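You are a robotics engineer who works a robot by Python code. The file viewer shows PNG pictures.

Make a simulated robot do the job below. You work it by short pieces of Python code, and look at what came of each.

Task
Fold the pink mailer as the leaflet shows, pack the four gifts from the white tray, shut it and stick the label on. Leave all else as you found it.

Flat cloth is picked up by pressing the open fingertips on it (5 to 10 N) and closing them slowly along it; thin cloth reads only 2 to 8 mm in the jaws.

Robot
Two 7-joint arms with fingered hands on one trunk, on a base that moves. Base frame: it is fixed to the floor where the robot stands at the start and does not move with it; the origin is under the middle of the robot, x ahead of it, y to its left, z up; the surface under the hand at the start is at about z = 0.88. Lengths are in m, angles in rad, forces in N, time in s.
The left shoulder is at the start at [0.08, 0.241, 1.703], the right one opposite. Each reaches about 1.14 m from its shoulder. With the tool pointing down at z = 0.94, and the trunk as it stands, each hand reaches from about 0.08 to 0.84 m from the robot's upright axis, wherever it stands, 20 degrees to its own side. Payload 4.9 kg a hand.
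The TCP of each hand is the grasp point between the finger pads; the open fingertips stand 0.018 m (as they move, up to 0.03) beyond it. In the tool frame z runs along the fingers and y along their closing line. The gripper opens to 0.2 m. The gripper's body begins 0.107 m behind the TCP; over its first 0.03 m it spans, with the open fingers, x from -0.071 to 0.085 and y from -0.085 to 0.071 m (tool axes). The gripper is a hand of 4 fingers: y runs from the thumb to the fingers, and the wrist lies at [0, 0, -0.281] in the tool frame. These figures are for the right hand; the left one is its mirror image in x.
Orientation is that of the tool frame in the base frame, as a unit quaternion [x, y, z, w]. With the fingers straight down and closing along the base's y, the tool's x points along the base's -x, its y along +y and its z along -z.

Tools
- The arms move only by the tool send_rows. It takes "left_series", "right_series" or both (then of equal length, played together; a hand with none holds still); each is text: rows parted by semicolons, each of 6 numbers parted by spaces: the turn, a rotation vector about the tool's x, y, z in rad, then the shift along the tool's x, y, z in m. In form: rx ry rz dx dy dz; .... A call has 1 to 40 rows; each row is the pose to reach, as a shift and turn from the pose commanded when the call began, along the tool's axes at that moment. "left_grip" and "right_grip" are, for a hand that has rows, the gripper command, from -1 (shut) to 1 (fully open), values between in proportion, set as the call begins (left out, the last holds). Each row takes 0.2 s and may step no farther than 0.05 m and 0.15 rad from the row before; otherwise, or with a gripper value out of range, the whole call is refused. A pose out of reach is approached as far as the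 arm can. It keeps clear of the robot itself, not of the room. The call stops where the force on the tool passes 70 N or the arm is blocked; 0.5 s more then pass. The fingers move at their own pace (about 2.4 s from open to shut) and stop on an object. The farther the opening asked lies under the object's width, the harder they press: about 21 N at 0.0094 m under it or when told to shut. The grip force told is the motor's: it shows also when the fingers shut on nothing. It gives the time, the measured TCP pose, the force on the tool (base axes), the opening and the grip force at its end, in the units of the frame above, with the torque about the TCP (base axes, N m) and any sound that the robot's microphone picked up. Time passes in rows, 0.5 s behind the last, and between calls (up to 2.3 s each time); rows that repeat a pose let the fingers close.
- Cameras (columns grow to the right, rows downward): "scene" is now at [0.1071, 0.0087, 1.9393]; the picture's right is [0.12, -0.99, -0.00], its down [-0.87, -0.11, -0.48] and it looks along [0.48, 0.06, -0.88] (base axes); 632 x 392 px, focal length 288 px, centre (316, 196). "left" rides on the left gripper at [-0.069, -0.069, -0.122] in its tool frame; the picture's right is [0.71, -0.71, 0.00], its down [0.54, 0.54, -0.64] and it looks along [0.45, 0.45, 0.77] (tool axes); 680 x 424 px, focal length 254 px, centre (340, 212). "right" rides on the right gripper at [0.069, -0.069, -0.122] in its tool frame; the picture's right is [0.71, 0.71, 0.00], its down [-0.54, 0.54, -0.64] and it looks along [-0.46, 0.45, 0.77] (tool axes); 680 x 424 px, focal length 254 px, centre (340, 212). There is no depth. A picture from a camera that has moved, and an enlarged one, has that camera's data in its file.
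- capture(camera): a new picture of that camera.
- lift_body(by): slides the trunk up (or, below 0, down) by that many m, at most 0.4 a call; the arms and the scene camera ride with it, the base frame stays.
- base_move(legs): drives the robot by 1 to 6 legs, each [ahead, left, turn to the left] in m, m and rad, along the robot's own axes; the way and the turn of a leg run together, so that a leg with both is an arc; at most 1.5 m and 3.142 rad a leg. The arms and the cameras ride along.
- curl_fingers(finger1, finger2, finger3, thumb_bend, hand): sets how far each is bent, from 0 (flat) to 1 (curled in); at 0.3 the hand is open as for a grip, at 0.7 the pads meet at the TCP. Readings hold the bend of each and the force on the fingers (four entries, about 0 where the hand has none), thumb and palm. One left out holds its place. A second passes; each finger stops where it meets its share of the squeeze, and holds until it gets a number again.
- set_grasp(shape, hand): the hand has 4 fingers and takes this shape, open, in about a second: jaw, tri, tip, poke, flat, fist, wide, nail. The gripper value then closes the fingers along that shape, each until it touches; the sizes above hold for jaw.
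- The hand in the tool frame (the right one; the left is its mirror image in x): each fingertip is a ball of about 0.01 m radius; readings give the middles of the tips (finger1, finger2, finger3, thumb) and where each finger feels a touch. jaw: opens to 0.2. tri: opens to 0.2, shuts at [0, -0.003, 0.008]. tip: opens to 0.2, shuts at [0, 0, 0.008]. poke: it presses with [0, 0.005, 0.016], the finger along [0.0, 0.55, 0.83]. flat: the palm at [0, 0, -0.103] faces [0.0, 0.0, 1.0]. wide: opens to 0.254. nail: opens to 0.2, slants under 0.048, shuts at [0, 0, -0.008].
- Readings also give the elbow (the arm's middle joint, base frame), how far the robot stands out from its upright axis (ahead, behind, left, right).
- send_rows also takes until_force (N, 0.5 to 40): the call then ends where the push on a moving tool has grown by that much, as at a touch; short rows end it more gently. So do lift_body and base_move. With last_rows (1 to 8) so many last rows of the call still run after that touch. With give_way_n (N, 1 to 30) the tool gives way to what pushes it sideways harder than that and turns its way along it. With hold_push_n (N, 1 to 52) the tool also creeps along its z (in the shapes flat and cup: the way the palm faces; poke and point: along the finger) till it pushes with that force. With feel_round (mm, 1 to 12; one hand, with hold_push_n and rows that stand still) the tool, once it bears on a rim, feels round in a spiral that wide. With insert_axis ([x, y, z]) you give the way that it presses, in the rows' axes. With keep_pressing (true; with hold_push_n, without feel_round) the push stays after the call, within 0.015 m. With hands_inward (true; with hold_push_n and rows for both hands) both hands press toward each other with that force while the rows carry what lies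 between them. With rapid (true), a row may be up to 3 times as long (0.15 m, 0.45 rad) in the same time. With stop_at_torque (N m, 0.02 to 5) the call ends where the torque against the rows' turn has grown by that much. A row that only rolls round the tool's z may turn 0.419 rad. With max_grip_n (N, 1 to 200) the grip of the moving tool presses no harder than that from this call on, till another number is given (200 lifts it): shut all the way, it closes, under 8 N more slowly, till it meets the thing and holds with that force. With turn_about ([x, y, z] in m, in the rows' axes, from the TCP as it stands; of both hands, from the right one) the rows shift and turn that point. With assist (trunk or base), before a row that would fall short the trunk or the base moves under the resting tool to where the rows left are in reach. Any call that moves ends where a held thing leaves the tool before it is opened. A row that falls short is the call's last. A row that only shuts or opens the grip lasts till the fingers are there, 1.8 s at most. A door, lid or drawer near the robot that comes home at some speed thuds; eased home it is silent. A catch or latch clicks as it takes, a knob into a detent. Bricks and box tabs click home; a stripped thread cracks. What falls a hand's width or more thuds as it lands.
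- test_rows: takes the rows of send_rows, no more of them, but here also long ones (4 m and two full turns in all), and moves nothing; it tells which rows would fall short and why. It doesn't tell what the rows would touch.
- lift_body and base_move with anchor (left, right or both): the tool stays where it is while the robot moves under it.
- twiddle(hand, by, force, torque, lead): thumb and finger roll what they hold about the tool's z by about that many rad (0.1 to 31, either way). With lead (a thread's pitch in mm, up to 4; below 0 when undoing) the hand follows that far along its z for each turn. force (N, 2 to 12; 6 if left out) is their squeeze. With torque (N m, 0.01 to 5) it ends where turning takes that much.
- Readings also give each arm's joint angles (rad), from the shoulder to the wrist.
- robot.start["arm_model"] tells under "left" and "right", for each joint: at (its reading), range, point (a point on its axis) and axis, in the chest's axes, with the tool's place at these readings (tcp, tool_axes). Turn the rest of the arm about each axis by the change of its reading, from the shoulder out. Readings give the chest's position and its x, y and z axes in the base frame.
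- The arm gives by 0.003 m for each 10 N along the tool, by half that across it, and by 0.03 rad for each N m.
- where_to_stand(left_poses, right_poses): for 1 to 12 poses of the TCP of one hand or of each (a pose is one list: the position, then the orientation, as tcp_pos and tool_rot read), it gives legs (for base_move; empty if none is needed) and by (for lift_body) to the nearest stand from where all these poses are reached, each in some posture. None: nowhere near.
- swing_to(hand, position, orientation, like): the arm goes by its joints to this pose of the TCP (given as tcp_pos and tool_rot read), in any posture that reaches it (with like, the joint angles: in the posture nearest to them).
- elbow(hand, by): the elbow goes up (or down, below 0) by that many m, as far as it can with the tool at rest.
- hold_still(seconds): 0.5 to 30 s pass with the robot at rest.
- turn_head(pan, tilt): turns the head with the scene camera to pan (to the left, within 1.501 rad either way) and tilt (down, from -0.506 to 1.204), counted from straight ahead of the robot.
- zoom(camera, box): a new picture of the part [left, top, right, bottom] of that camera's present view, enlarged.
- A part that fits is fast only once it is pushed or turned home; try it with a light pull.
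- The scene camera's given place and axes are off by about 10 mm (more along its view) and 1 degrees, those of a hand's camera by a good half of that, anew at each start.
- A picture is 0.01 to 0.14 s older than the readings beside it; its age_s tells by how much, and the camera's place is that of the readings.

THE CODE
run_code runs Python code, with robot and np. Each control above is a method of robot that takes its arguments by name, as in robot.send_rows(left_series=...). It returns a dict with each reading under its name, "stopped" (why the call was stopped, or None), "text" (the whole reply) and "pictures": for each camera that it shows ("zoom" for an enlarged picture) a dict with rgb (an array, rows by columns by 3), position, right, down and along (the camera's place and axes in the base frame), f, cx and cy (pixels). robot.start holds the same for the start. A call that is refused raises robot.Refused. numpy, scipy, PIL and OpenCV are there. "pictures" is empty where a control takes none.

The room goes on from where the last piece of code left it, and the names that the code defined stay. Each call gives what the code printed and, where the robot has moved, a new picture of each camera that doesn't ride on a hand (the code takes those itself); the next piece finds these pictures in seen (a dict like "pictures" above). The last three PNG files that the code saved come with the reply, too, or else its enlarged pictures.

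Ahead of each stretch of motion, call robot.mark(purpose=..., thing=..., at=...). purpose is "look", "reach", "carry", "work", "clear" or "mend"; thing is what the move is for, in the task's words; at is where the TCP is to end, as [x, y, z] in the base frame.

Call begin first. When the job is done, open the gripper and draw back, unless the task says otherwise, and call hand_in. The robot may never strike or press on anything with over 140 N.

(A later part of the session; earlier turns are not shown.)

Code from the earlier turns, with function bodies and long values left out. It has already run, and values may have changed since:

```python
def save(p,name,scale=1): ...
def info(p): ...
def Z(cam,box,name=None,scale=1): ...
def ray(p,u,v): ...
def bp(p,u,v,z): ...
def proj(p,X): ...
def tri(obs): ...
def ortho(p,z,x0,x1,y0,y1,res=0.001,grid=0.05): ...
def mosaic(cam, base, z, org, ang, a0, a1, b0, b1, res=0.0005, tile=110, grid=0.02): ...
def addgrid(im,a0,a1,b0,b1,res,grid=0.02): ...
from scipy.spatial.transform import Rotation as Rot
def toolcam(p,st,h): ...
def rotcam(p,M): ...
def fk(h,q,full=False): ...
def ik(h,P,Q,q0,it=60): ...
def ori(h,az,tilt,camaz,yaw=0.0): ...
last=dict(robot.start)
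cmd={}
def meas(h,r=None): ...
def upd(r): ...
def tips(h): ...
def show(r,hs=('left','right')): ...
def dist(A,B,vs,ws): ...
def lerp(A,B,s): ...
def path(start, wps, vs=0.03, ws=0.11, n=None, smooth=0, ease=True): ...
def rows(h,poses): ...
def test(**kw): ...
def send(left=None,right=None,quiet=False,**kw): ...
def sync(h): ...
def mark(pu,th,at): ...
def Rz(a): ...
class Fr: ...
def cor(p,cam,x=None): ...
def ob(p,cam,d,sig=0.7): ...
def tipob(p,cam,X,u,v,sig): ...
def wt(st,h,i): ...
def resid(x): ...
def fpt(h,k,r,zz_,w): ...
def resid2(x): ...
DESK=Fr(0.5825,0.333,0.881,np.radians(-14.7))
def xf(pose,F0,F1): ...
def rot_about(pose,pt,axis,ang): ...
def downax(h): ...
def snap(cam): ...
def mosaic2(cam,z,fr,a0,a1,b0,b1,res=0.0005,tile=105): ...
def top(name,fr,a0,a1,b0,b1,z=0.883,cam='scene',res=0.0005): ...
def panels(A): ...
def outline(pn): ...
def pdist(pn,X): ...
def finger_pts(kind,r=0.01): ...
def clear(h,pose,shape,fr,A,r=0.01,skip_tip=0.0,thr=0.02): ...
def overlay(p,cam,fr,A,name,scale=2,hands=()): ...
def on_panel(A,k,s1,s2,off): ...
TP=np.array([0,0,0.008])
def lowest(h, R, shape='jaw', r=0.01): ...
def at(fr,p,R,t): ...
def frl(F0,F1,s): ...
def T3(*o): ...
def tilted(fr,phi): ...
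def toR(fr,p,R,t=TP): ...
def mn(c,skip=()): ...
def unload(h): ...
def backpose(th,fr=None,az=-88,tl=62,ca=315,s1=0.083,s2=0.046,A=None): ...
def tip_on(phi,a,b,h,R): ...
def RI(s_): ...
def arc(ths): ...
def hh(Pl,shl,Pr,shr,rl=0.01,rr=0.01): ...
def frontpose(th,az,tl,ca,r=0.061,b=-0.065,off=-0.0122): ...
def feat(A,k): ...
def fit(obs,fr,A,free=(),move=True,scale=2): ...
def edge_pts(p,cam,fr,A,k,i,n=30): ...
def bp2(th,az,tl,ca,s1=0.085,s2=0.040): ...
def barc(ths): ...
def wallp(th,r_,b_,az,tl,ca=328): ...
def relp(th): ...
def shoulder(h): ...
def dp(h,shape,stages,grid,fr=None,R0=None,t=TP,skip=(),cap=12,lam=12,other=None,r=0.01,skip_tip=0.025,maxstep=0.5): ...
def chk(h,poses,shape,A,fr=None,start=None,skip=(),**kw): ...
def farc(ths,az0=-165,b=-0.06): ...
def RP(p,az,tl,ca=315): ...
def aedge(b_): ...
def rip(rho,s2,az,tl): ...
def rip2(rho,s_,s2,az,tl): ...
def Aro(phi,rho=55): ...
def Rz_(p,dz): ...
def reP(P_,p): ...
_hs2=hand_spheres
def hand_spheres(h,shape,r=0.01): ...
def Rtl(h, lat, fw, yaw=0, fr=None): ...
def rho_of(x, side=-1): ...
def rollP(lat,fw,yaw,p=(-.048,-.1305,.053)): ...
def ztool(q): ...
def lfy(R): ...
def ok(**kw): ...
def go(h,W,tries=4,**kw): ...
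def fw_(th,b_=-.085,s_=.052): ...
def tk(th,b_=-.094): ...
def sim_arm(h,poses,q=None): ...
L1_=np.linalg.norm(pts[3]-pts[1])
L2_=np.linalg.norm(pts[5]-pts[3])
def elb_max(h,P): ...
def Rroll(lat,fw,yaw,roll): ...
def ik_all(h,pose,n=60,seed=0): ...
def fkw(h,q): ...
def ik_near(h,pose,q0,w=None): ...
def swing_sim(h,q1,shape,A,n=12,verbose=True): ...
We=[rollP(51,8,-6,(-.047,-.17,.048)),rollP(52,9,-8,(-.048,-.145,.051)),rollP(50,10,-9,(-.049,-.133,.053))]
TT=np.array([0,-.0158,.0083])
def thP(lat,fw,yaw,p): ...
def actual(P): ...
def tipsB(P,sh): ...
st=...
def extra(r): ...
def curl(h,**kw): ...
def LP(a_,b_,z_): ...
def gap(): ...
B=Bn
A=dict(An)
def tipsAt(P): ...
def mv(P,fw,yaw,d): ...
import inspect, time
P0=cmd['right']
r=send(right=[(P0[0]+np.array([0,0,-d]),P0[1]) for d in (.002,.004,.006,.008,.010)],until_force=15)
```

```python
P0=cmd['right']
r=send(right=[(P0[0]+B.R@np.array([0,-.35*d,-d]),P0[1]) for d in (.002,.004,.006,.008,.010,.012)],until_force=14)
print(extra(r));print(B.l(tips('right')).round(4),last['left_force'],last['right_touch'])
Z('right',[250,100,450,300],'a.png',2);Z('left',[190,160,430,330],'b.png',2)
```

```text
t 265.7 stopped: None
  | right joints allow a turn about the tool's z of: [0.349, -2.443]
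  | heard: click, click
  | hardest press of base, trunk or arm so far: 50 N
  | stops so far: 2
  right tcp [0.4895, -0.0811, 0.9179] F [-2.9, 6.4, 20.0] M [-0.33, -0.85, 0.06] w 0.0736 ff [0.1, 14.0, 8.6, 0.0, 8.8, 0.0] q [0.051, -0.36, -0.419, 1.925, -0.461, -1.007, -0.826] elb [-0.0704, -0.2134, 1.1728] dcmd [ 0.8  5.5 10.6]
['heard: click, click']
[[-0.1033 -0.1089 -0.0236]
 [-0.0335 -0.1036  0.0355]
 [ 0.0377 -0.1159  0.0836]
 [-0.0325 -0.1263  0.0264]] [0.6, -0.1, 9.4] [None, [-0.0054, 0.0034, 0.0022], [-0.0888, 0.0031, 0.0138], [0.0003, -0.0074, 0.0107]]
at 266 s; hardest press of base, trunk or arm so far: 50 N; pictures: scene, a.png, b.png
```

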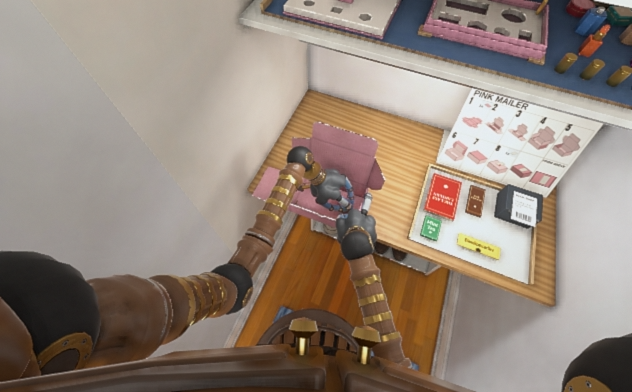

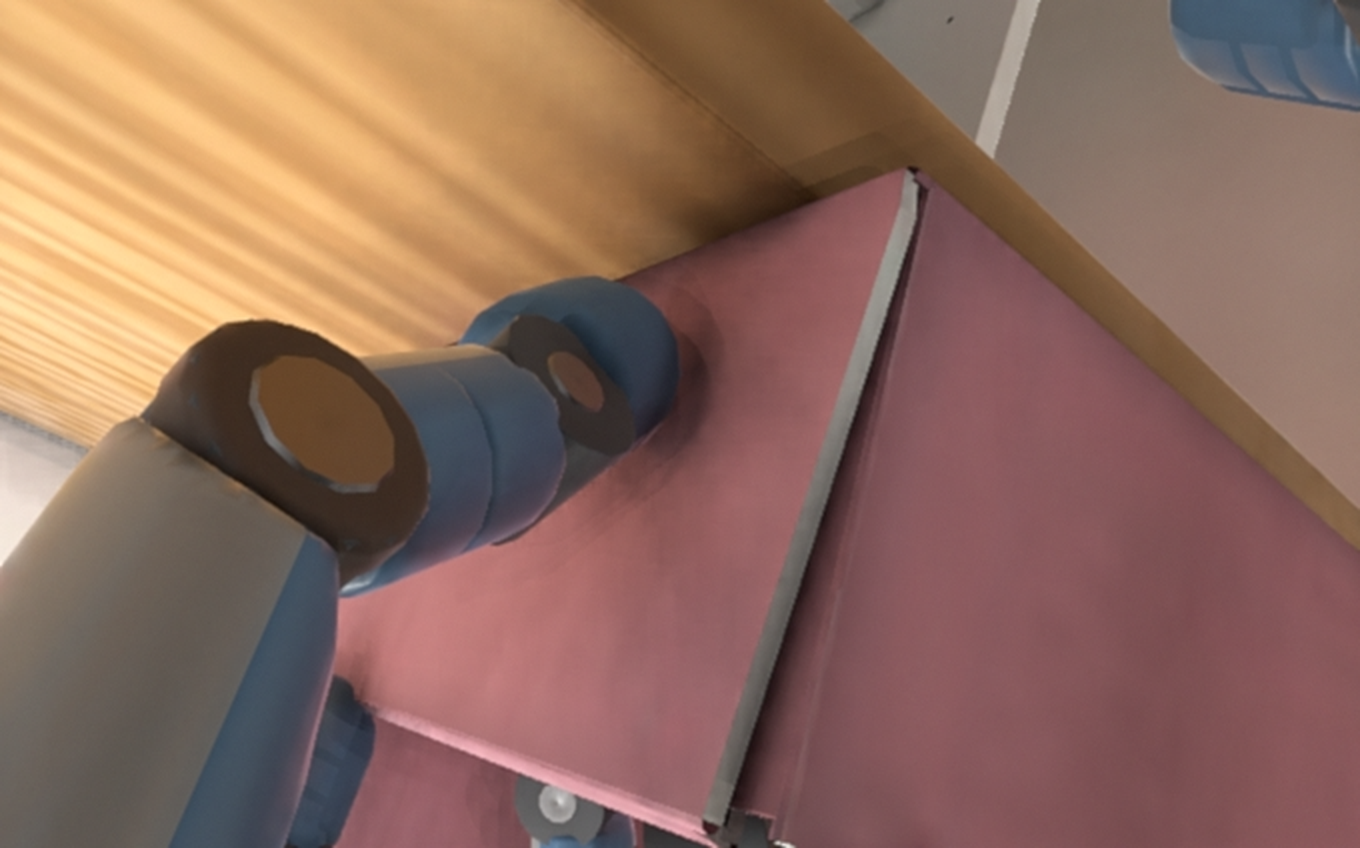

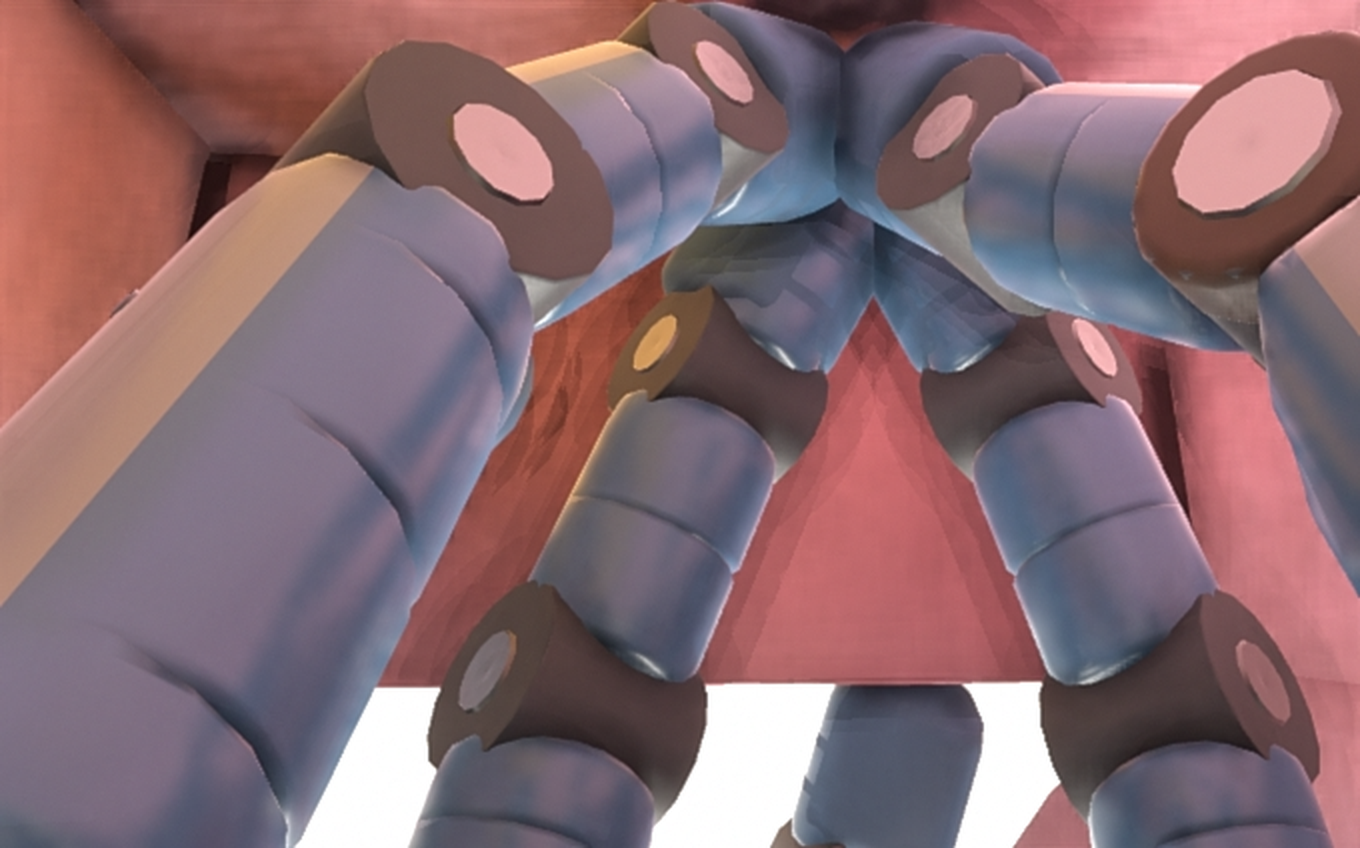

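```python
import linecache
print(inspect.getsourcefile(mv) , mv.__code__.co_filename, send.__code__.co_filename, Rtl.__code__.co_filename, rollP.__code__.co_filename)
for r_ in (.11,.08,.045,.01):print(r_,finger_pts('jaw',r_)[[0,3,6,9,12,15,18]].round(3).tolist())
print(_hs2('left','jaw',0.01)[4*19:].round(3).tolist())
print(TP,TT)
```

```text
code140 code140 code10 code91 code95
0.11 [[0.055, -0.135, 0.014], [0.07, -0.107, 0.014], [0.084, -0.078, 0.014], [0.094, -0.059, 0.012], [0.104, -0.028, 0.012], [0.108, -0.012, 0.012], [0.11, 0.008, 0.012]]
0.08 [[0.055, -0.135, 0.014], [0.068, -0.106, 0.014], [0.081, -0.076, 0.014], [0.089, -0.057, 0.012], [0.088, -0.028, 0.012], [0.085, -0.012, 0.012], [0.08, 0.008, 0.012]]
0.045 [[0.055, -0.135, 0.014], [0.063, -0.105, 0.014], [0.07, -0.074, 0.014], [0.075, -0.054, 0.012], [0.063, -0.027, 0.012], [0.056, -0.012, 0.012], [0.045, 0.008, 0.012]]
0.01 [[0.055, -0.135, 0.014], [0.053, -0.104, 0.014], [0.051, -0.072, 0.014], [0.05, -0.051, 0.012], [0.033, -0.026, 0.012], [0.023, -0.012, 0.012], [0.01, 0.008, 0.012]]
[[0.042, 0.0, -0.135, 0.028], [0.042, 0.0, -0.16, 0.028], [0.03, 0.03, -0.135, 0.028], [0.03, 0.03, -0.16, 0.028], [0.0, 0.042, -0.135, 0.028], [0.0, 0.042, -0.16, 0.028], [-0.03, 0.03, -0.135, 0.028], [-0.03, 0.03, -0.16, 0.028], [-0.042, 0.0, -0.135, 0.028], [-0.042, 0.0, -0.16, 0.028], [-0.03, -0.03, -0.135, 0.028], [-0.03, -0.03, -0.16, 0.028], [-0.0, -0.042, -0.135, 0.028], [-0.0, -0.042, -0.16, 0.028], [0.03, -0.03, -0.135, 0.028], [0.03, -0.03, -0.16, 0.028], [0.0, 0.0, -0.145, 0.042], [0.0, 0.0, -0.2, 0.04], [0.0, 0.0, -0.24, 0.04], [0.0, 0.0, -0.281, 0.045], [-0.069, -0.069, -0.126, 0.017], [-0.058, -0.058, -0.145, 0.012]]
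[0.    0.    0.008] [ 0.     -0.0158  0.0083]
at 266 s; hardest press of base, trunk or arm so far: 50 N; pictures: none, as the robot has not moved
```

```python
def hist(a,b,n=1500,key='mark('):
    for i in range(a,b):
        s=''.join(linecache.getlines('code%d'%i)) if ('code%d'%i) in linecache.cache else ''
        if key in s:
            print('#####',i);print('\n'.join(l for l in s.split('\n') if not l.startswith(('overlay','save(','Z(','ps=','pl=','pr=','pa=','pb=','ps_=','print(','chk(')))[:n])
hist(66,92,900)
```

```text
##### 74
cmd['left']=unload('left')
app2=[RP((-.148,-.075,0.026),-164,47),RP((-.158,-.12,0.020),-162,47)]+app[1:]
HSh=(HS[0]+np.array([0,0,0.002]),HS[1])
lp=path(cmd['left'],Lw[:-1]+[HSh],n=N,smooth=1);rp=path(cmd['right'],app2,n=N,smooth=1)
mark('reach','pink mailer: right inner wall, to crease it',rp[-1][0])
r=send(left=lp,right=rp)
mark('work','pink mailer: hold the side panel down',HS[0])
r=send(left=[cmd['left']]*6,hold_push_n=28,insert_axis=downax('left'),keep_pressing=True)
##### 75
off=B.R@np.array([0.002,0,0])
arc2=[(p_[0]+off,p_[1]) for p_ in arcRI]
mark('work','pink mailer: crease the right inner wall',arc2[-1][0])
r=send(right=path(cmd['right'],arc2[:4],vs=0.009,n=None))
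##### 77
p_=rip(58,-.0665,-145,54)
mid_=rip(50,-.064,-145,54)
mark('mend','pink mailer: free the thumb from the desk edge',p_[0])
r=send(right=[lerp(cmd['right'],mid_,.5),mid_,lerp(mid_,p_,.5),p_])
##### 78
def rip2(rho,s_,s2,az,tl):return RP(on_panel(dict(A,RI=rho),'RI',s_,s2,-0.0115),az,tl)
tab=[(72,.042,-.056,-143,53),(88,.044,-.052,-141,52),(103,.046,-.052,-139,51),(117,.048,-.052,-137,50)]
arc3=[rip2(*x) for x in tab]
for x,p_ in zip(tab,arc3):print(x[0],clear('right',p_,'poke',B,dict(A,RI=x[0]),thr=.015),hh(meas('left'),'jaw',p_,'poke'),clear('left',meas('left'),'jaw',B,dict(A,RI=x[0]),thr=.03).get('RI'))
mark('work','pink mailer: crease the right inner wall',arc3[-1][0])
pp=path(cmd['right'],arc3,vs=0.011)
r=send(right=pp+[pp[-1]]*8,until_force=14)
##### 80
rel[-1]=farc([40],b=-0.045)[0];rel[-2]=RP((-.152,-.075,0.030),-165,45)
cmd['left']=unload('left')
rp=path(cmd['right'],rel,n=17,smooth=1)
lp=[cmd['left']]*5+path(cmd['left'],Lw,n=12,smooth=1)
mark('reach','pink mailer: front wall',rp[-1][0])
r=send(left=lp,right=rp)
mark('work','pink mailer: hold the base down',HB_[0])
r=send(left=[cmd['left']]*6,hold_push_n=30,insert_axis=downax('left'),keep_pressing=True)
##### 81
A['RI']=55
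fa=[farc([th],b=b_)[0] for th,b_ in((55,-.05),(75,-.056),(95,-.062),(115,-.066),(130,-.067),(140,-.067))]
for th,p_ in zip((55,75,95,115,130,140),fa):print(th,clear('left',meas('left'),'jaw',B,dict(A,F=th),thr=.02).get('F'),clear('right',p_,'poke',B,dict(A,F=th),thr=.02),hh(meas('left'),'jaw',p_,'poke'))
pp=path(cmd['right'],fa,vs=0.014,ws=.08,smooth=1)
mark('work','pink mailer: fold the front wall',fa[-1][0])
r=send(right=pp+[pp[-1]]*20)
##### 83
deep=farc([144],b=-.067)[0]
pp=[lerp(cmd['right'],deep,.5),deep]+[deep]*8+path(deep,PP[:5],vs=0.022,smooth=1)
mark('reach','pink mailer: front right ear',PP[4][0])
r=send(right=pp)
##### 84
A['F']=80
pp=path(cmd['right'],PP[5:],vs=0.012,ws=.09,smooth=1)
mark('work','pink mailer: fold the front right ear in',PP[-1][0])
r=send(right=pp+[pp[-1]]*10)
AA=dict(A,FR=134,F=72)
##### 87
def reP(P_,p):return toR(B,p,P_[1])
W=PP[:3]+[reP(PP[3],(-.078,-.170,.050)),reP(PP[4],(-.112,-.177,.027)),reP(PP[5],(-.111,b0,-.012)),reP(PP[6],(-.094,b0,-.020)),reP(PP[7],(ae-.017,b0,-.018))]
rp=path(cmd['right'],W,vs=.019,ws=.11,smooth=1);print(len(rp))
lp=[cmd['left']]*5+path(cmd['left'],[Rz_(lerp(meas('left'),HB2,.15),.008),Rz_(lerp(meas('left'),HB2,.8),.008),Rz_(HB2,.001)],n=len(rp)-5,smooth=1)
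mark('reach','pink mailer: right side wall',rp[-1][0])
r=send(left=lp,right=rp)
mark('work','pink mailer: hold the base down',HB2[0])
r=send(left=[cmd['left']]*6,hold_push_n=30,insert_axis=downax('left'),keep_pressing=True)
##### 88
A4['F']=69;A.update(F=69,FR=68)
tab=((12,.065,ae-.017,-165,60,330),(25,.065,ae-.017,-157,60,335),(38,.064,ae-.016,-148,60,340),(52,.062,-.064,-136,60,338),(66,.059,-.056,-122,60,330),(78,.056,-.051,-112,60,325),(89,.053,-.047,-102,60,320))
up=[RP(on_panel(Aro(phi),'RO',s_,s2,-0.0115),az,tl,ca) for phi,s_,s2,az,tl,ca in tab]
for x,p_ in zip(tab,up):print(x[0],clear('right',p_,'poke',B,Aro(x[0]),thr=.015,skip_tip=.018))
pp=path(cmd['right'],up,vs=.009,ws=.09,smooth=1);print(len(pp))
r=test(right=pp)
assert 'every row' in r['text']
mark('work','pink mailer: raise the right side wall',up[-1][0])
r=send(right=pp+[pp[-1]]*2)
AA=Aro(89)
at 266 s; hardest press of base, trunk or arm so far: 50 N; pictures: none, as the robot has not moved
```

```python
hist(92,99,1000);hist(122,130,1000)
print([ (B.l(p[0]).round(3).tolist()) for p in We]);print(st)
```

```text
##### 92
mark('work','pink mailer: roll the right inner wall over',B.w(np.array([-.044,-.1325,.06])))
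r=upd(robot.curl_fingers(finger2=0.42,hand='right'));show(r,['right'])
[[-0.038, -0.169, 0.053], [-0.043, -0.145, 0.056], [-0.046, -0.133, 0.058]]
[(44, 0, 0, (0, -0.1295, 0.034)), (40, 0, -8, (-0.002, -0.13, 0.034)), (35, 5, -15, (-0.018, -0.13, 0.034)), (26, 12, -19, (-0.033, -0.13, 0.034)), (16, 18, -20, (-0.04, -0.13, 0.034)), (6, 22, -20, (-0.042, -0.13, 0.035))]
at 266 s; hardest press of base, trunk or arm so far: 50 N; pictures: none, as the robot has not moved
```

```python
for h in('left','right'):
    m=robot.start['arm_model'][h];print(h,[j['range'] for j in m['joints']] if 'joints' in m else m)
    print(DESK.l(shoulder(h)).round(3),DESK.l(np.array(last[h+'_elbow'])).round(3),last[h+'_joint angles'])
print(L1_,L2_)
```

```text
left {'at': [0.01815, -0.18082, -0.0925, 2.00922, -0.01728, -1.82771, 1.63939], 'range': [[-1.8675, 1.8675], [-1.15192, 2.16421], [-2.56563, 2.56563], [0.03491, 2.56563], [-2.86234, 2.86234], [-2.00713, 2.00713], [-3.00197, 3.00197]], 'point': [[0.0755, 0.241, 0.1106], [0.0757, 0.241, 0.0003], [0.052, 0.2405, -0.1317], [0.0371, 0.2364, -0.4471], [0.175, 0.2262, -0.453], [0.4456, 0.2076, -0.3806], [0.4459, 0.2076, -0.4506]], 'axis': [[-0.0025, 0.0, 1.0], [0.0181, -0.9998, 0.0001], [0.1773, 0.0033, 0.9841], [-0.073, -0.9972, 0.0165], [-0.9639, 0.0663, -0.258], [-0.0685, -0.9976, -0.0002], [-0.004, 0.0001, 1.0]], 'slides': [False, False, False, False, False, False, False], 'tcp': [0.4467, 0.2076, -0.6613], 'tool_axes': [[-1.0, 0.0, -0.004], [0.0, 1.0, -0.0001], [0.004, -0.0001, -1.0]]}
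[-0.497 -0.218  0.722] [-0.37  -0.213  0.292] [-0.236, 0.19, -0.012, 1.379, 0.621, -1.475, -2.234]
right {'at': [-0.0391, 0.0658, -0.02094, 1.92056, 0.00122, -1.98496, -1.51023], 'range': [[-1.8675, 1.8675], [-1.15192, 2.16421], [-2.56563, 2.56563], [0.03491, 2.56563], [-2.86234, 2.86234], [-2.00713, 2.00713], [-3.00197, 3.00197]], 'point': [[0.0755, -0.2409, 0.1107], [0.0757, -0.2409, 0.0003], [0.0849, -0.2405, -0.1335], [0.1475, -0.2373, -0.443], [0.2848, -0.229, -0.4272], [0.5408, -0.2134, -0.3132], [0.5411, -0.2135, -0.3832]], 'axis': [[0.0025, 0.0, -1.0], [0.039, -0.9992, 0.0001], [0.0682, 0.0025, -0.9977], [0.06, -0.9982, 0.0016], [0.9122, 0.0554, 0.406], [0.0605, -0.9982, 0.0004], [0.0039, -0.0001, -1.0]], 'slides': [False, False, False, False, False, False, False], 'tcp': [0.5419, -0.2135, -0.5939], 'tool_axes': [[-1.0, 0.0, -0.0039], [0.0, 1.0, -0.0001], [0.0039, -0.0001, -1.0]]}
[-0.372 -0.683  0.723] [-0.493 -0.694  0.292] [0.051, -0.36, -0.419, 1.925, -0.461, -1.007, -0.826]
0.44910829791522605 0.41484207040528764
at 266 s; hardest press of base, trunk or arm so far: 50 N; pictures: none, as the robot has not moved
```

```python
def mkB(v,u,psi):return Fr(*DESK.w(v,-u,0.0015),DESK.yaw+np.radians(psi))
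def armsim(h,poses,q0=None,start=None,w=None):
    q=np.array(q0 if q0 is not None else last[h+'_joint angles']);out=[]
    for P in path(start or cmd[h],poses,vs=.04,ws=.15,ease=False):
        q,e=ik_near(h,P,q,w);out.append((q,e,DESK.l(fkw(h,q)[1][3]),DESK.l(fkw(h,q)[1][5])))
    return out
def fam(h,P,q0):
    # sweep the elbow swivel in the near branch
    q,e=ik_near(h,P,q0);res=[(q,e)]
    for sg in(1,-1):
        qq=q.copy()
        for k in range(6):
            t=qq.copy();t[2]+=sg*.35;qq,e=ik_near(h,P,t,[.2,.2,5,.2,.2,.2,.2])
            if e<2e-3:res.append((qq.copy(),e))
    res.sort(key=lambda x:x[0][2])
    return [(round(-DESK.l(fkw(h,q)[1][3])[1],2),q.round(2).tolist()) for q,e in res]
for psi,v0 in((8,.057),(20,.075),(32,.09)):
    Bn=mkB(v0,.455,psi);print('psi',psi)
    K=[toR(Bn,(-.055,.19,-.017),Rtl('left',55,15,0,Bn),np.array([0,-.11,.008])),toR(Bn,(-.02,.13,.04),Rtl('left',46,5,0,Bn),np.array([0,-.11,.008])),toR(Bn,(-.035,.13,.035),Rtl('left',6,30,10,Bn),np.array([0,-.016,.008]))]
    q=np.array(last['left_joint angles']);S=cmd['left']
    for P in K:
        o=armsim('left',[P],q,S);q=o[-1][0];S=P
        print('  q',q.round(2),'err %.4f'%o[-1][1],'elb',o[-1][2].round(2),'wrist',o[-1][3].round(2),'emax',elb_max('left',P))
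        print('     ',fam('left',P,q)[::3])
```

```text
psi 8
  q [-0.12 -0.13  0.11  1.69  1.   -1.51 -1.85] err 0.0000 elb [-0.51 -0.22  0.27] wrist [-0.11 -0.11  0.23] emax -0.129
      [(np.float64(0.39), [1.58, -0.48, -1.05, 1.69, 0.48, -1.89, -2.26]), (np.float64(0.31), [1.2, -0.26, -0.94, 1.69, 0.76, -1.73, -2.03]), (np.float64(0.22), [-0.12, -0.13, 0.11, 1.69, 1.0, -1.51, -1.85]), (np.float64(0.03), [-1.55, -0.47, 1.05, 1.69, 1.36, -1.05, -1.65]), (np.float64(0.03), [-1.56, -0.48, 1.05, 1.69, 1.36, -1.04, -1.65])]
  q [-0.22  0.04 -0.01  1.73  0.79 -1.58 -1.41] err 0.0000 elb [-0.44 -0.22  0.28] wrist [-0.02 -0.2   0.32] emax -0.09
      [(np.float64(-0.09), [0.76, 1.07, -2.1, 1.73, 1.53, -0.51, -0.91]), (np.float64(0.19), [0.77, 0.08, -1.05, 1.73, 0.84, -1.52, -1.37]), (np.float64(0.22), [-0.22, 0.04, -0.01, 1.73, 0.79, -1.58, -1.41]), (np.float64(0.24), [-1.21, 0.08, 1.04, 1.73, 0.73, -1.62, -1.47]), (np.float64(0.51), [-1.22, 1.05, 2.08, 1.73, -0.39, -1.82, -2.52])]
  q [-0.39 -0.16 -0.22  1.85 -0.27 -1.22 -0.92] err 0.0000 elb [-0.53 -0.22  0.27] wrist [-0.14 -0.36  0.29] emax -0.012
      [(np.float64(0.43), [0.93, -0.55, -1.03, 1.85, -0.41, -1.02, -1.52]), (np.float64(0.43), [0.92, -0.55, -1.03, 1.85, -0.4, -1.02, -1.51]), (np.float64(0.22), [-0.39, -0.16, -0.22, 1.85, -0.27, -1.22, -0.92]), (np.float64(0.13), [-1.68, -0.26, 0.83, 1.85, -0.17, -1.28, -0.63]), (np.float64(0.1), [-1.86, -0.32, 0.94, 1.85, -0.13, -1.29, -0.54])]
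psi 20
  q [-0.13 -0.26  0.04  1.81  0.97 -1.27 -1.7 ] err 0.0000 elb [-0.57 -0.23  0.28] wrist [-0.16 -0.15  0.23] emax -0.127
      [(np.float64(0.46), [1.5, -0.66, -0.84, 1.81, 0.41, -1.77, -2.28]), (np.float64(0.46), [1.48, -0.65, -0.84, 1.81, 0.43, -1.76, -2.27]), (np.float64(0.23), [-0.13, -0.26, 0.04, 1.81, 0.97, -1.27, -1.7]), (np.float64(-0.03), [-1.64, -0.65, 0.85, 1.81, 1.27, -0.6, -1.31]), (np.float64(-0.03), [-1.65, -0.66, 0.85, 1.81, 1.28, -0.59, -1.3])]
  q [-0.21 -0.03 -0.07  1.81  0.72 -1.41 -1.23] err 0.0000 elb [-0.47 -0.22  0.27] wrist [-0.06 -0.22  0.32] emax -0.091
      [(np.float64(0.32), [1.29, -0.26, -1.34, 1.81, 0.53, -1.58, -1.45]), (np.float64(0.25), [0.9, -0.08, -1.11, 1.81, 0.67, -1.46, -1.28]), (np.float64(0.22), [-0.21, -0.03, -0.07, 1.81, 0.72, -1.41, -1.23]), (np.float64(0.2), [-1.3, -0.06, 0.98, 1.81, 0.75, -1.37, -1.18]), (np.float64(0.11), [-1.85, -0.26, 1.34, 1.81, 0.87, -1.21, -1.02])]
  q [-0.4  -0.12 -0.3   1.81 -0.4  -1.31 -0.62] err 0.0000 elb [-0.51 -0.23  0.27] wrist [-0.13 -0.4   0.29] emax 0.023
      [(np.float64(0.4), [0.83, -0.47, -1.12, 1.81, -0.58, -1.08, -1.07]), (np.float64(0.4), [0.83, -0.47, -1.12, 1.81, -0.58, -1.08, -1.06]), (np.float64(0.23), [-0.4, -0.12, -0.3, 1.81, -0.4, -1.31, -0.62]), (np.float64(0.17), [-1.59, -0.16, 0.74, 1.81, -0.32, -1.37, -0.45]), (np.float64(0.15), [-1.86, -0.21, 0.94, 1.81, -0.28, -1.39, -0.38])]
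psi 32
  q [-0.14 -0.37 -0.07  1.89  0.86 -1.   -1.51] err 0.0000 elb [-0.62 -0.24  0.29] wrist [-0.21 -0.21  0.23] emax -0.11
      [(np.float64(0.5), [1.33, -0.76, -0.71, 1.89, 0.48, -1.55, -2.2]), (np.float64(0.5), [1.33, -0.76, -0.71, 1.89, 0.48, -1.55, -2.2]), (np.float64(0.24), [-0.14, -0.37, -0.07, 1.89, 0.86, -1.0, -1.51]), (np.float64(-0.06), [-1.79, -0.75, 0.71, 1.89, 0.48, -0.33, -0.32]), (np.float64(-0.07), [-1.81, -0.76, 0.71, 1.89, 0.44, -0.32, -0.26])]
  q [-0.17 -0.1  -0.17  1.87  0.59 -1.25 -1.01] err 0.0000 elb [-0.5  -0.22  0.27] wrist [-0.09 -0.26  0.32] emax -0.082
      [(np.float64(0.4), [1.21, -0.45, -1.17, 1.87, 0.36, -1.47, -1.44]), (np.float64(0.39), [1.2, -0.44, -1.17, 1.87, 0.37, -1.46, -1.42]), (np.float64(0.22), [-0.17, -0.1, -0.17, 1.87, 0.59, -1.25, -1.01]), (np.float64(0.16), [-1.35, -0.16, 0.88, 1.87, 0.65, -1.15, -0.87]), (np.float64(0.07), [-1.86, -0.38, 1.16, 1.87, 0.72, -0.98, -0.62])]
  q [-0.37 -0.05 -0.43  1.74 -0.48 -1.44 -0.33] err 0.0000 elb [-0.48 -0.24  0.27] wrist [-0.13 -0.45  0.29] emax 0.063
      [(np.float64(0.34), [0.75, -0.3, -1.29, 1.74, -0.66, -1.27, -0.58]), (np.float64(0.34), [0.75, -0.3, -1.29, 1.74, -0.66, -1.27, -0.58]), (np.float64(0.24), [-0.37, -0.05, -0.43, 1.74, -0.48, -1.44, -0.33]), (np.float64(0.22), [-1.47, -0.05, 0.62, 1.74, -0.45, -1.46, -0.28]), (np.float64(0.21), [-1.86, -0.08, 0.97, 1.74, -0.42, -1.48, -0.24])]
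at 266 s; hardest press of base, trunk or arm so far: 50 N; pictures: none, as the robot has not moved
```

```python
Bn=mkB(.056,.455,9)
A.update(B=84.5,F=84,RO=90,RI=180,LO=0,LI=0)
def LK(p,az,tl,ca=45,fr=None):
    fr=fr or B;return toR(fr,p,ori('left',az,tl,az+ca,fr.yaw))
def RC(p,az,tl,ca,fr=None):
    fr=fr or B;R=ori('right',az,tl,az+ca,fr.yaw);return toR(fr,p,R,lowest('right',R))
print(_hs2.__code__.co_filename)
best=[]
for az in(-90,-100,-110):
  for tl in(30,36,42,48):
    for ca in(0,-45,-90,-135,180,45,90):
      P=RC((.005,.150,.011),az,tl,ca,Bn)
      c=clear('right',P,'jaw',Bn,dict(A,LI=112),thr=.04)
      best.append((mn(c,('LO','base','desk')),c.get('LI'),az,tl,ca,c))
best.sort(key=lambda x:-x[0])
for b_ in best[:14]:print(b_)
R=meas('right')[1];print('cam az now',np.degrees(np.arctan2(*(B.R.T@R@np.array([1,-1,0.]))[[1,0]])))
R=meas('left')[1];print('left cam az now',np.degrees(np.arctan2(*(B.R.T@R@np.array([-1,-1,0.]))[[1,0]])))
```

```text
code21
(14, 17, -90, 42, 0, {'base': 10, 'F': 35, 'B': 25, 'BL': 33, 'lid': 14, 'DL': 31, 'LO': -1, 'LI': 17, 'desk': 0})
(14, 17, -90, 42, -90, {'base': 10, 'F': 21, 'B': 25, 'BL': 33, 'lid': 14, 'DL': 31, 'LO': -1, 'LI': 17, 'desk': 0})
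(14, 17, -90, 42, 180, {'base': 10, 'F': 35, 'B': 25, 'BL': 33, 'lid': 14, 'DL': 31, 'LO': -1, 'LI': 17, 'desk': 0})
(13, 21, -90, 48, 0, {'base': 8, 'F': 30, 'B': 22, 'BL': 32, 'lid': 13, 'DL': 30, 'LO': -1, 'LI': 21, 'desk': 0})
(13, 21, -90, 48, 180, {'base': 8, 'F': 30, 'B': 22, 'BL': 32, 'lid': 13, 'DL': 30, 'LO': -1, 'LI': 21, 'desk': 0})
(13, 17, -100, 48, 0, {'base': 7, 'F': 13, 'FL': 31, 'B': 34, 'BL': 34, 'lid': 31, 'DL': 34, 'LO': -1, 'LI': 17, 'desk': 0})
(13, 17, -100, 48, -90, {'base': 7, 'F': 13, 'FL': 31, 'B': 34, 'BL': 34, 'lid': 31, 'DL': 34, 'LO': -1, 'LI': 17, 'desk': 0})
(13, 17, -100, 48, 180, {'base': 7, 'F': 13, 'FL': 31, 'B': 34, 'BL': 34, 'lid': 31, 'DL': 34, 'LO': -1, 'LI': 17, 'desk': 0})
(12, 21, -90, 48, -90, {'base': 8, 'F': 12, 'B': 22, 'BL': 32, 'lid': 13, 'DL': 30, 'LO': -1, 'LI': 21, 'desk': 0})
(12, 12, -100, 42, 0, {'base': 9, 'F': 19, 'FL': 31, 'B': 35, 'BL': 34, 'lid': 30, 'DL': 33, 'LO': -1, 'LI': 12, 'desk': 0})
(12, 12, -100, 42, -90, {'base': 9, 'F': 19, 'FL': 31, 'B': 35, 'BL': 34, 'lid': 30, 'DL': 33, 'LO': -1, 'LI': 12, 'desk': 0})
(12, 12, -100, 42, 180, {'base': 9, 'F': 19, 'FL': 31, 'B': 35, 'BL': 34, 'lid': 30, 'DL': 33, 'LO': -1, 'LI': 12, 'desk': 0})
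(11, 11, -90, 36, 0, {'base': 13, 'F': 36, 'B': 26, 'BL': 33, 'lid': 15, 'DL': 30, 'LO': -1, 'LI': 11, 'desk': 0})
(11, 11, -90, 36, -90, {'base': 13, 'F': 29, 'B': 26, 'BL': 33, 'lid': 15, 'DL': 30, 'LO': -1, 'LI': 11, 'desk': 0})
cam az now -127.86641171369277
left cam az now 103.36877961536169
at 266 s; hardest press of base, trunk or arm so far: 50 N; pictures: none, as the robot has not moved
```

```python
HSn=RC((.005,.150,.011),-95,42,0,Bn)
def lip(rho,s_,s2,az,tl,fr=None,ca=45):return LK(on_panel(dict(A,LI=rho),'LI',s_,s2,-0.0115),az,tl,ca,fr)
tabP=[(-6,.052,-.052,155,56),(15,.052,-.052,153,56),(35,.052,-.052,150,55),(55,.052,-.052,147,54),(75,.052,-.052,144,53),(95,.052,-.052,141,52),(114,.052,-.052,138,51)]
q=np.array(last['left_joint angles']);S=cmd['left']
for x in tabP:
    P=lip(*x,fr=Bn);o=armsim('left',[P],q,S);q=o[-1][0];S=P
    print(x[0],clear('left',P,'poke',Bn,dict(A,LI=max(0,x[0])),thr=.02,skip_tip=.015),'hh',hh(P,'poke',HSn,'jaw'),q.round(2),o[-1][2].round(2),DESK.l(P[0]).round(3))
def Tr(P,f0,f1):return f1.w(f0.l(P[0])),f1.R@f0.R.T@P[1]
Pr0=meas('right');Pr0=(Pr0[0]+np.array([0,0,.003]),Pr0[1])
Pr1=Tr(Pr0,B,Bn)
shR=(0.087,0.010,0.086,0.016)
for s_ in(0,.25,.5,.75,1):
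    P=lerp(Pr0,Pr1,s_);c=clear('right',P,shR,B,{},thr=.05);print({k:c[k] for k in('desk','tray') if k in c},elb_max('right',P))
print(DESK.l(Pr0[0]),DESK.l(Pr1[0]))
```

```text
-6 {'FL': 20, 'LI': 3} hh 86 [ 0.11 -0.42 -0.03  1.71  0.92 -0.64 -1.21] [-0.63 -0.27  0.3 ] [-0.042 -0.208 -0.012]
15 {'LI': 0} hh 88 [ 0.1  -0.42 -0.01  1.77  0.91 -0.71 -1.19] [-0.63 -0.27  0.3 ] [-0.042 -0.205  0.008]
35 {'LI': 4} hh 83 [ 0.09 -0.42  0.01  1.82  0.86 -0.8  -1.16] [-0.63 -0.27  0.3 ] [-0.041 -0.209  0.028]
55 {'FL': 17, 'LI': 8} hh 74 [ 0.08 -0.41  0.01  1.87  0.83 -0.87 -1.12] [-0.63 -0.26  0.3 ] [-0.04  -0.219  0.044]
75 {'FL': 17, 'LI': 11} hh 61 [ 0.07 -0.4  -0.    1.9   0.79 -0.93 -1.1 ] [-0.62 -0.26  0.29] [-0.037 -0.234  0.056]
95 {'FL': 17, 'LI': 14} hh 44 [ 0.05 -0.39 -0.02  1.92  0.76 -0.97 -1.08] [-0.62 -0.26  0.29] [-0.034 -0.252  0.063]
114 {'FL': 13, 'LI': 14} hh 29 [ 0.03 -0.37 -0.04  1.91  0.74 -1.   -1.07] [-0.61 -0.25  0.29] [-0.031 -0.269  0.063]
{'desk': 20} 0.855
{'desk': 20} 0.896
{'desk': 20} 0.934
{'desk': 20, 'tray': 32} 0.968
{'desk': 17, 'tray': 6} 0.998
[ 0.01512526 -0.42414507  0.0399    ] [ 0.03571028 -0.57271767  0.0399    ]
at 266 s; hardest press of base, trunk or arm so far: 50 N; pictures: none, as the robot has not moved
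```

```python
Bn=mkB(.056,.445,9)
Pr0=lerp(meas('right'),cmd['right'],.25);Pr1=Tr(Pr0,B,Bn)
L0=unload('left')
WL=[LK((.012,-.045,.06),98,37,0),LK((-.01,-.01,.115),112,42,5),LK((-.10,.14,.125),135,50,25,Bn),LK((-.14,.235,.055),150,55,40,Bn),LK((-.125,.255,.0),155,56,45,Bn)]
NL=17
lp=path(L0,WL,n=NL,smooth=2);lp+= [lp[-1]]*2
rp=[cmd['right']]*2+path(cmd['right'],[Pr0],n=3,ease=False)
ss=(1-np.cos(np.linspace(0,np.pi,15)[1:]))/2
rp+=[lerp(Pr0,Pr1,s_) for s_ in ss];S_=[0]*5+list(ss)
print(len(lp),len(rp))
def frl(f0,f1,s):
    P=lerp(Pr0,Pr1,s);dy=(f1.yaw-f0.yaw)*s;o=P[0]+Rot.from_euler('z',dy).as_matrix()@(f0.o-Pr0[0]);return Fr(*o,f0.yaw+dy)
for l_,r_,s_ in zip(lp,rp,S_):
    print(round(s_,2),clear('left',l_,'jaw',frl(B,Bn,s_),A,thr=.02),hh(l_,'jaw',r_,shR),end=' | ')
print();print(max(dist(a,b,.05,.15) for a,b in zip([L0]+lp,lp)))
c0=cmd['left'];cmd['left']=L0;print(ok(left=lp,right=rp));cmd['left']=c0
print(clear('left',lp[-1],'poke',Bn,A,thr=.05))
```

```text
19 19
0 {'base': 17, 'desk': 19} 33 | 0 {} 43 | 0 {} 50 | 0 {} 53 | 0 {} 51 | 0.01 {} 48 | 0.05 {} 46 | 0.11 {} 48 | 0.19 {} 57 | 0.28 {} 72 | 0.39 {} 96 | 0.5 {} 131 | 0.61 {} 174 | 0.72 {} 217 | 0.81 {} 254 | 0.89 {} 279 | 0.95 {} 294 | 0.99 {} 299 | 1.0 {} 301 | 
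0.8897821230535147
every row is in reach
{'LI': 40}
at 266 s; hardest press of base, trunk or arm so far: 50 N; pictures: scene
```

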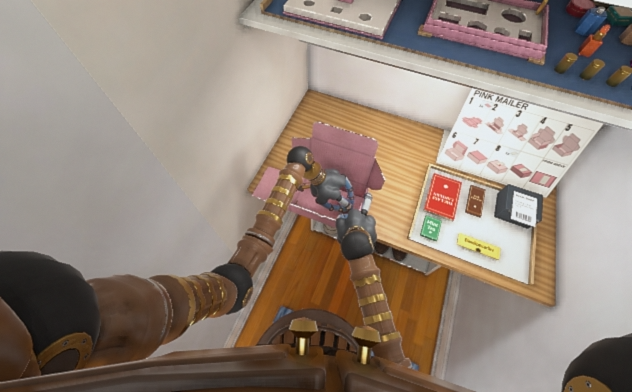

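```python
def go2(lp,rp,tries=4,**kw):
    n=max(len(lp),len(rp));lp=lp+[lp[-1]]*(n-len(lp));rp=rp+[rp[-1]]*(n-len(rp))
    for i in range(tries):
        r=send(left=lp,right=rp,quiet=True,**kw)
        if r['stopped'] and 'left the tool' in r['stopped'] and i<tries-1:
            d=[dist(cmd['left'],a,.01,.06)+dist(cmd['right'],b,.01,.06) for a,b in zip(lp,rp)];j=int(np.argmin(d));print('resume from',j)
            if j>=len(lp)-1:break
            lp=lp[j+1:];rp=rp[j+1:]
        else:break
    show(r);return r
cmd['left']=L0
mark('carry','pink mailer: slide it right, left panel over the desk edge',Pr1[0])
r=go2(lp,rp)
B=Bn
print(B.l(tips('right')).round(4))
ps=Z('scene',[240,105,450,280]);overlay(ps,'scene',B,A,'s.png')
pl=snap('left');pr=snap('right');overlay(pl,'left',B,A,'l.png');overlay(pr,'right',B,A,'r.png')
```

```text
t 269.9 stopped: None
  | left joints allow a turn about the tool's z of: [4.887, -0.175]
  | right joints allow a turn about the tool's z of: [0.698, -3.142]
  | hardest press of base, trunk or arm so far: 50 N
  | stops so far: 2
  left tcp [0.4193, 0.1575, 0.8866] F [0.5, -0.9, 2.5] M [0.01, -0.02, 0.01] w 0.0 ff [0.1, 0.0, 0.1, 0.0, 0.0, 0.0] q [0.096, -0.581, 0.028, 1.85, 0.995, -0.663, -1.276] elb [-0.1587, 0.2281, 1.2066] dcmd [ 0.3 -0.4 -0.4]
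  right tcp [0.4777, -0.2202, 0.9174] F [-0.1, 3.5, 6.1] M [0.01, -0.02, -0.03] w 0.0742 ff [0.1, 9.3, 1.1, 0.0, 4.4, 0.0] q [-0.07, -0.454, 0.065, 2.019, 0.122, -0.911, -1.506] elb [-0.107, -0.2507, 1.1843] dcmd [3.3 1.6 2.1]
[[-0.1003 -0.1086 -0.0237]
 [-0.0321 -0.1043  0.0363]
 [ 0.0376 -0.1156  0.0792]
 [-0.0284 -0.1293  0.0256]]
at 270 s; hardest press of base, trunk or arm so far: 50 N; pictures: scene, s.png, l.png, r.png
```

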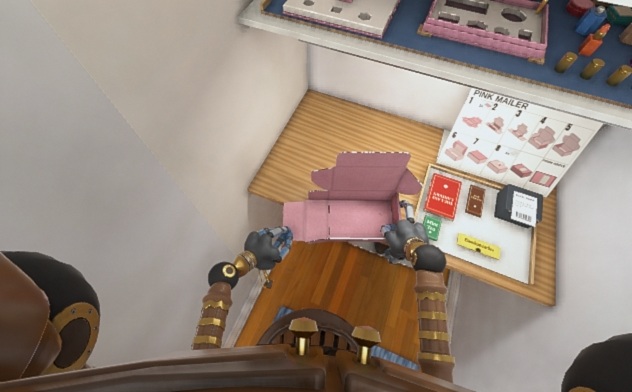

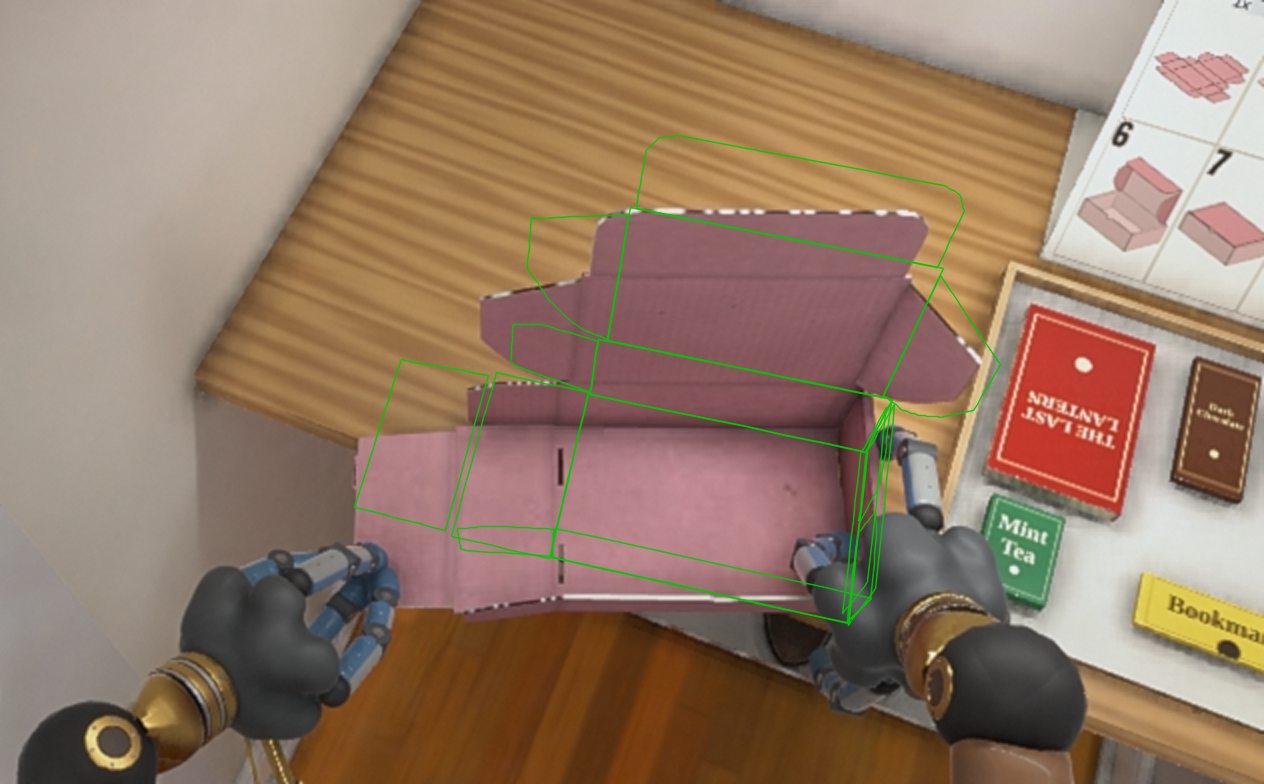

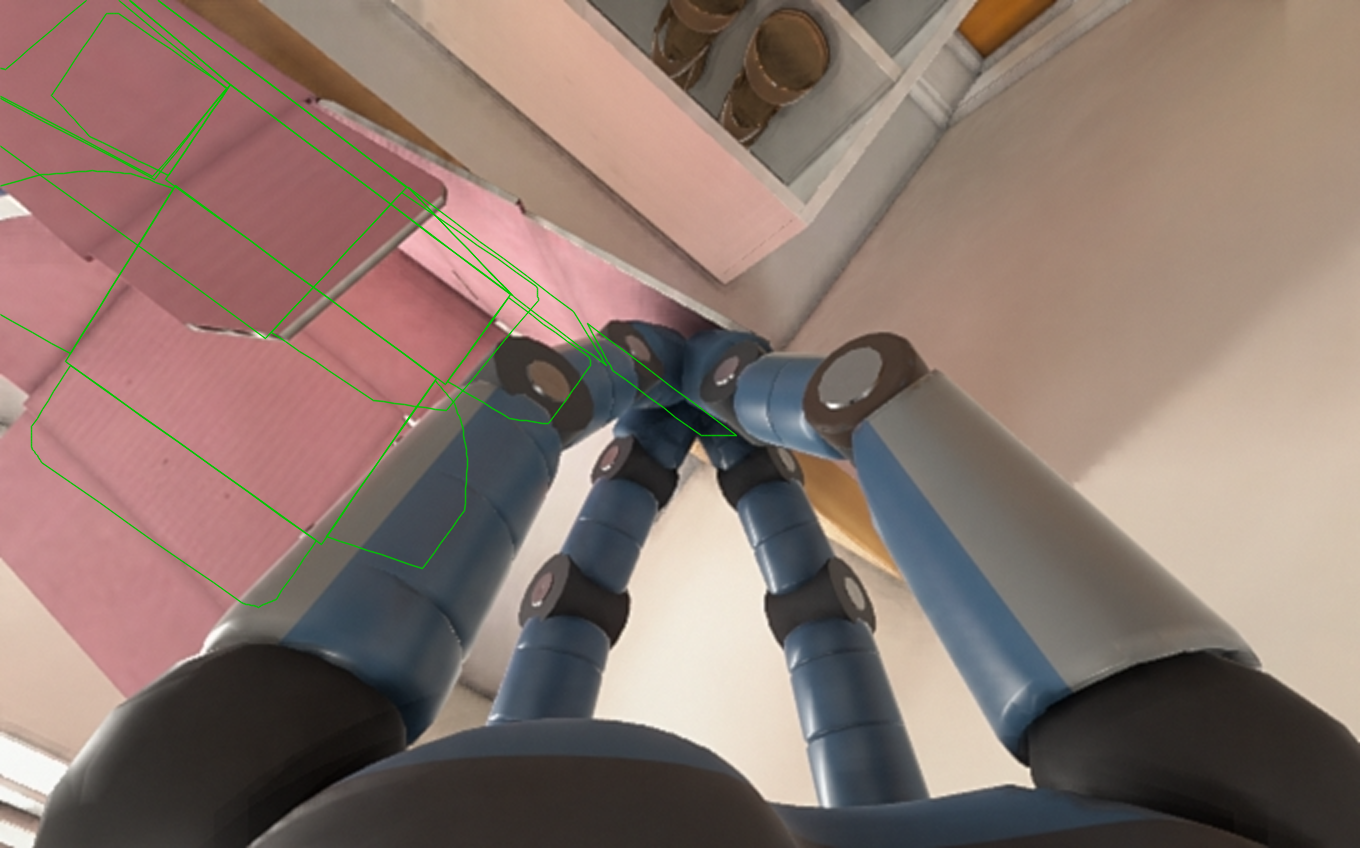

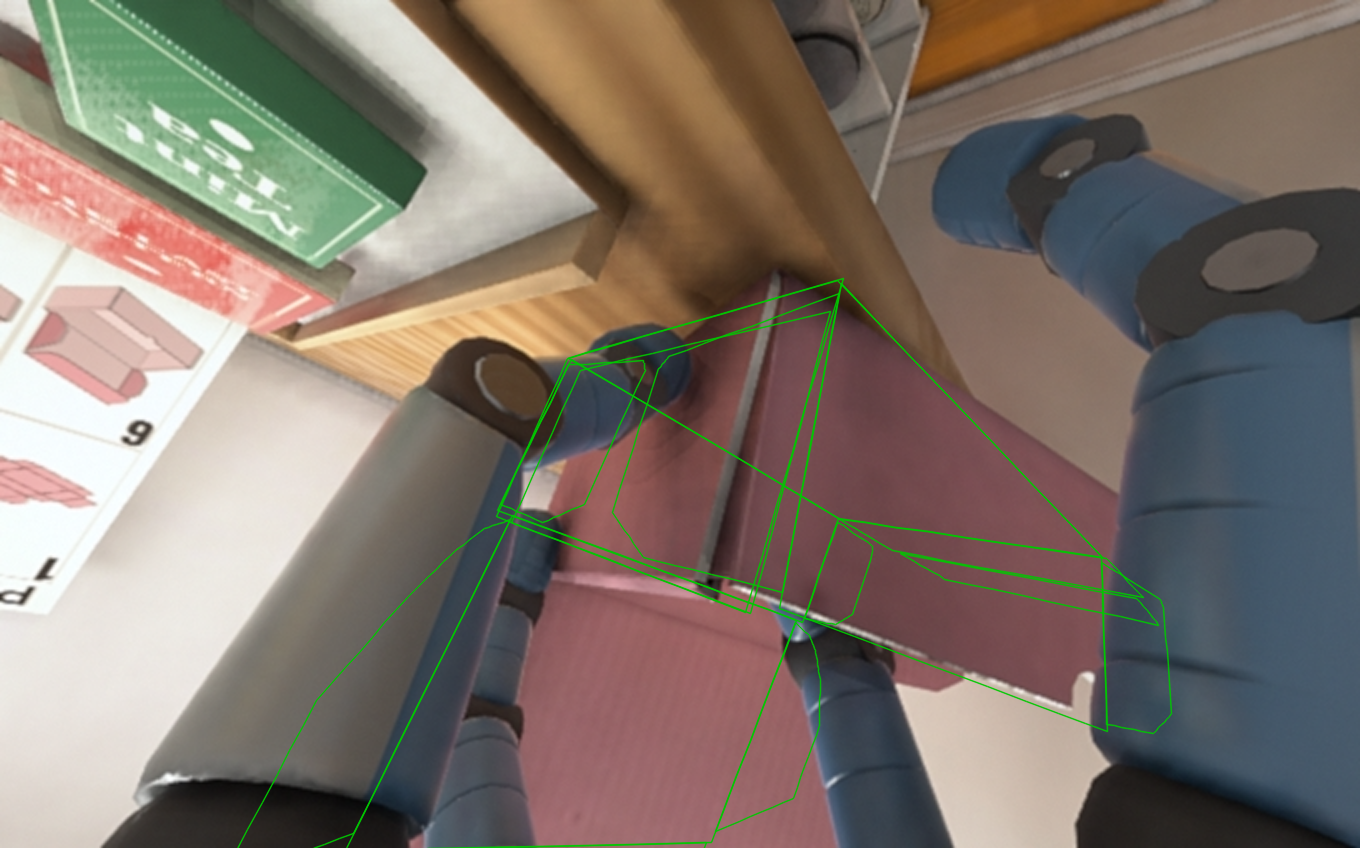

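```python
pz=Z('scene',[275,165,415,255],'z.png',2)
```

```text
at 270 s; hardest press of base, trunk or arm so far: 50 N; pictures: z.png
```

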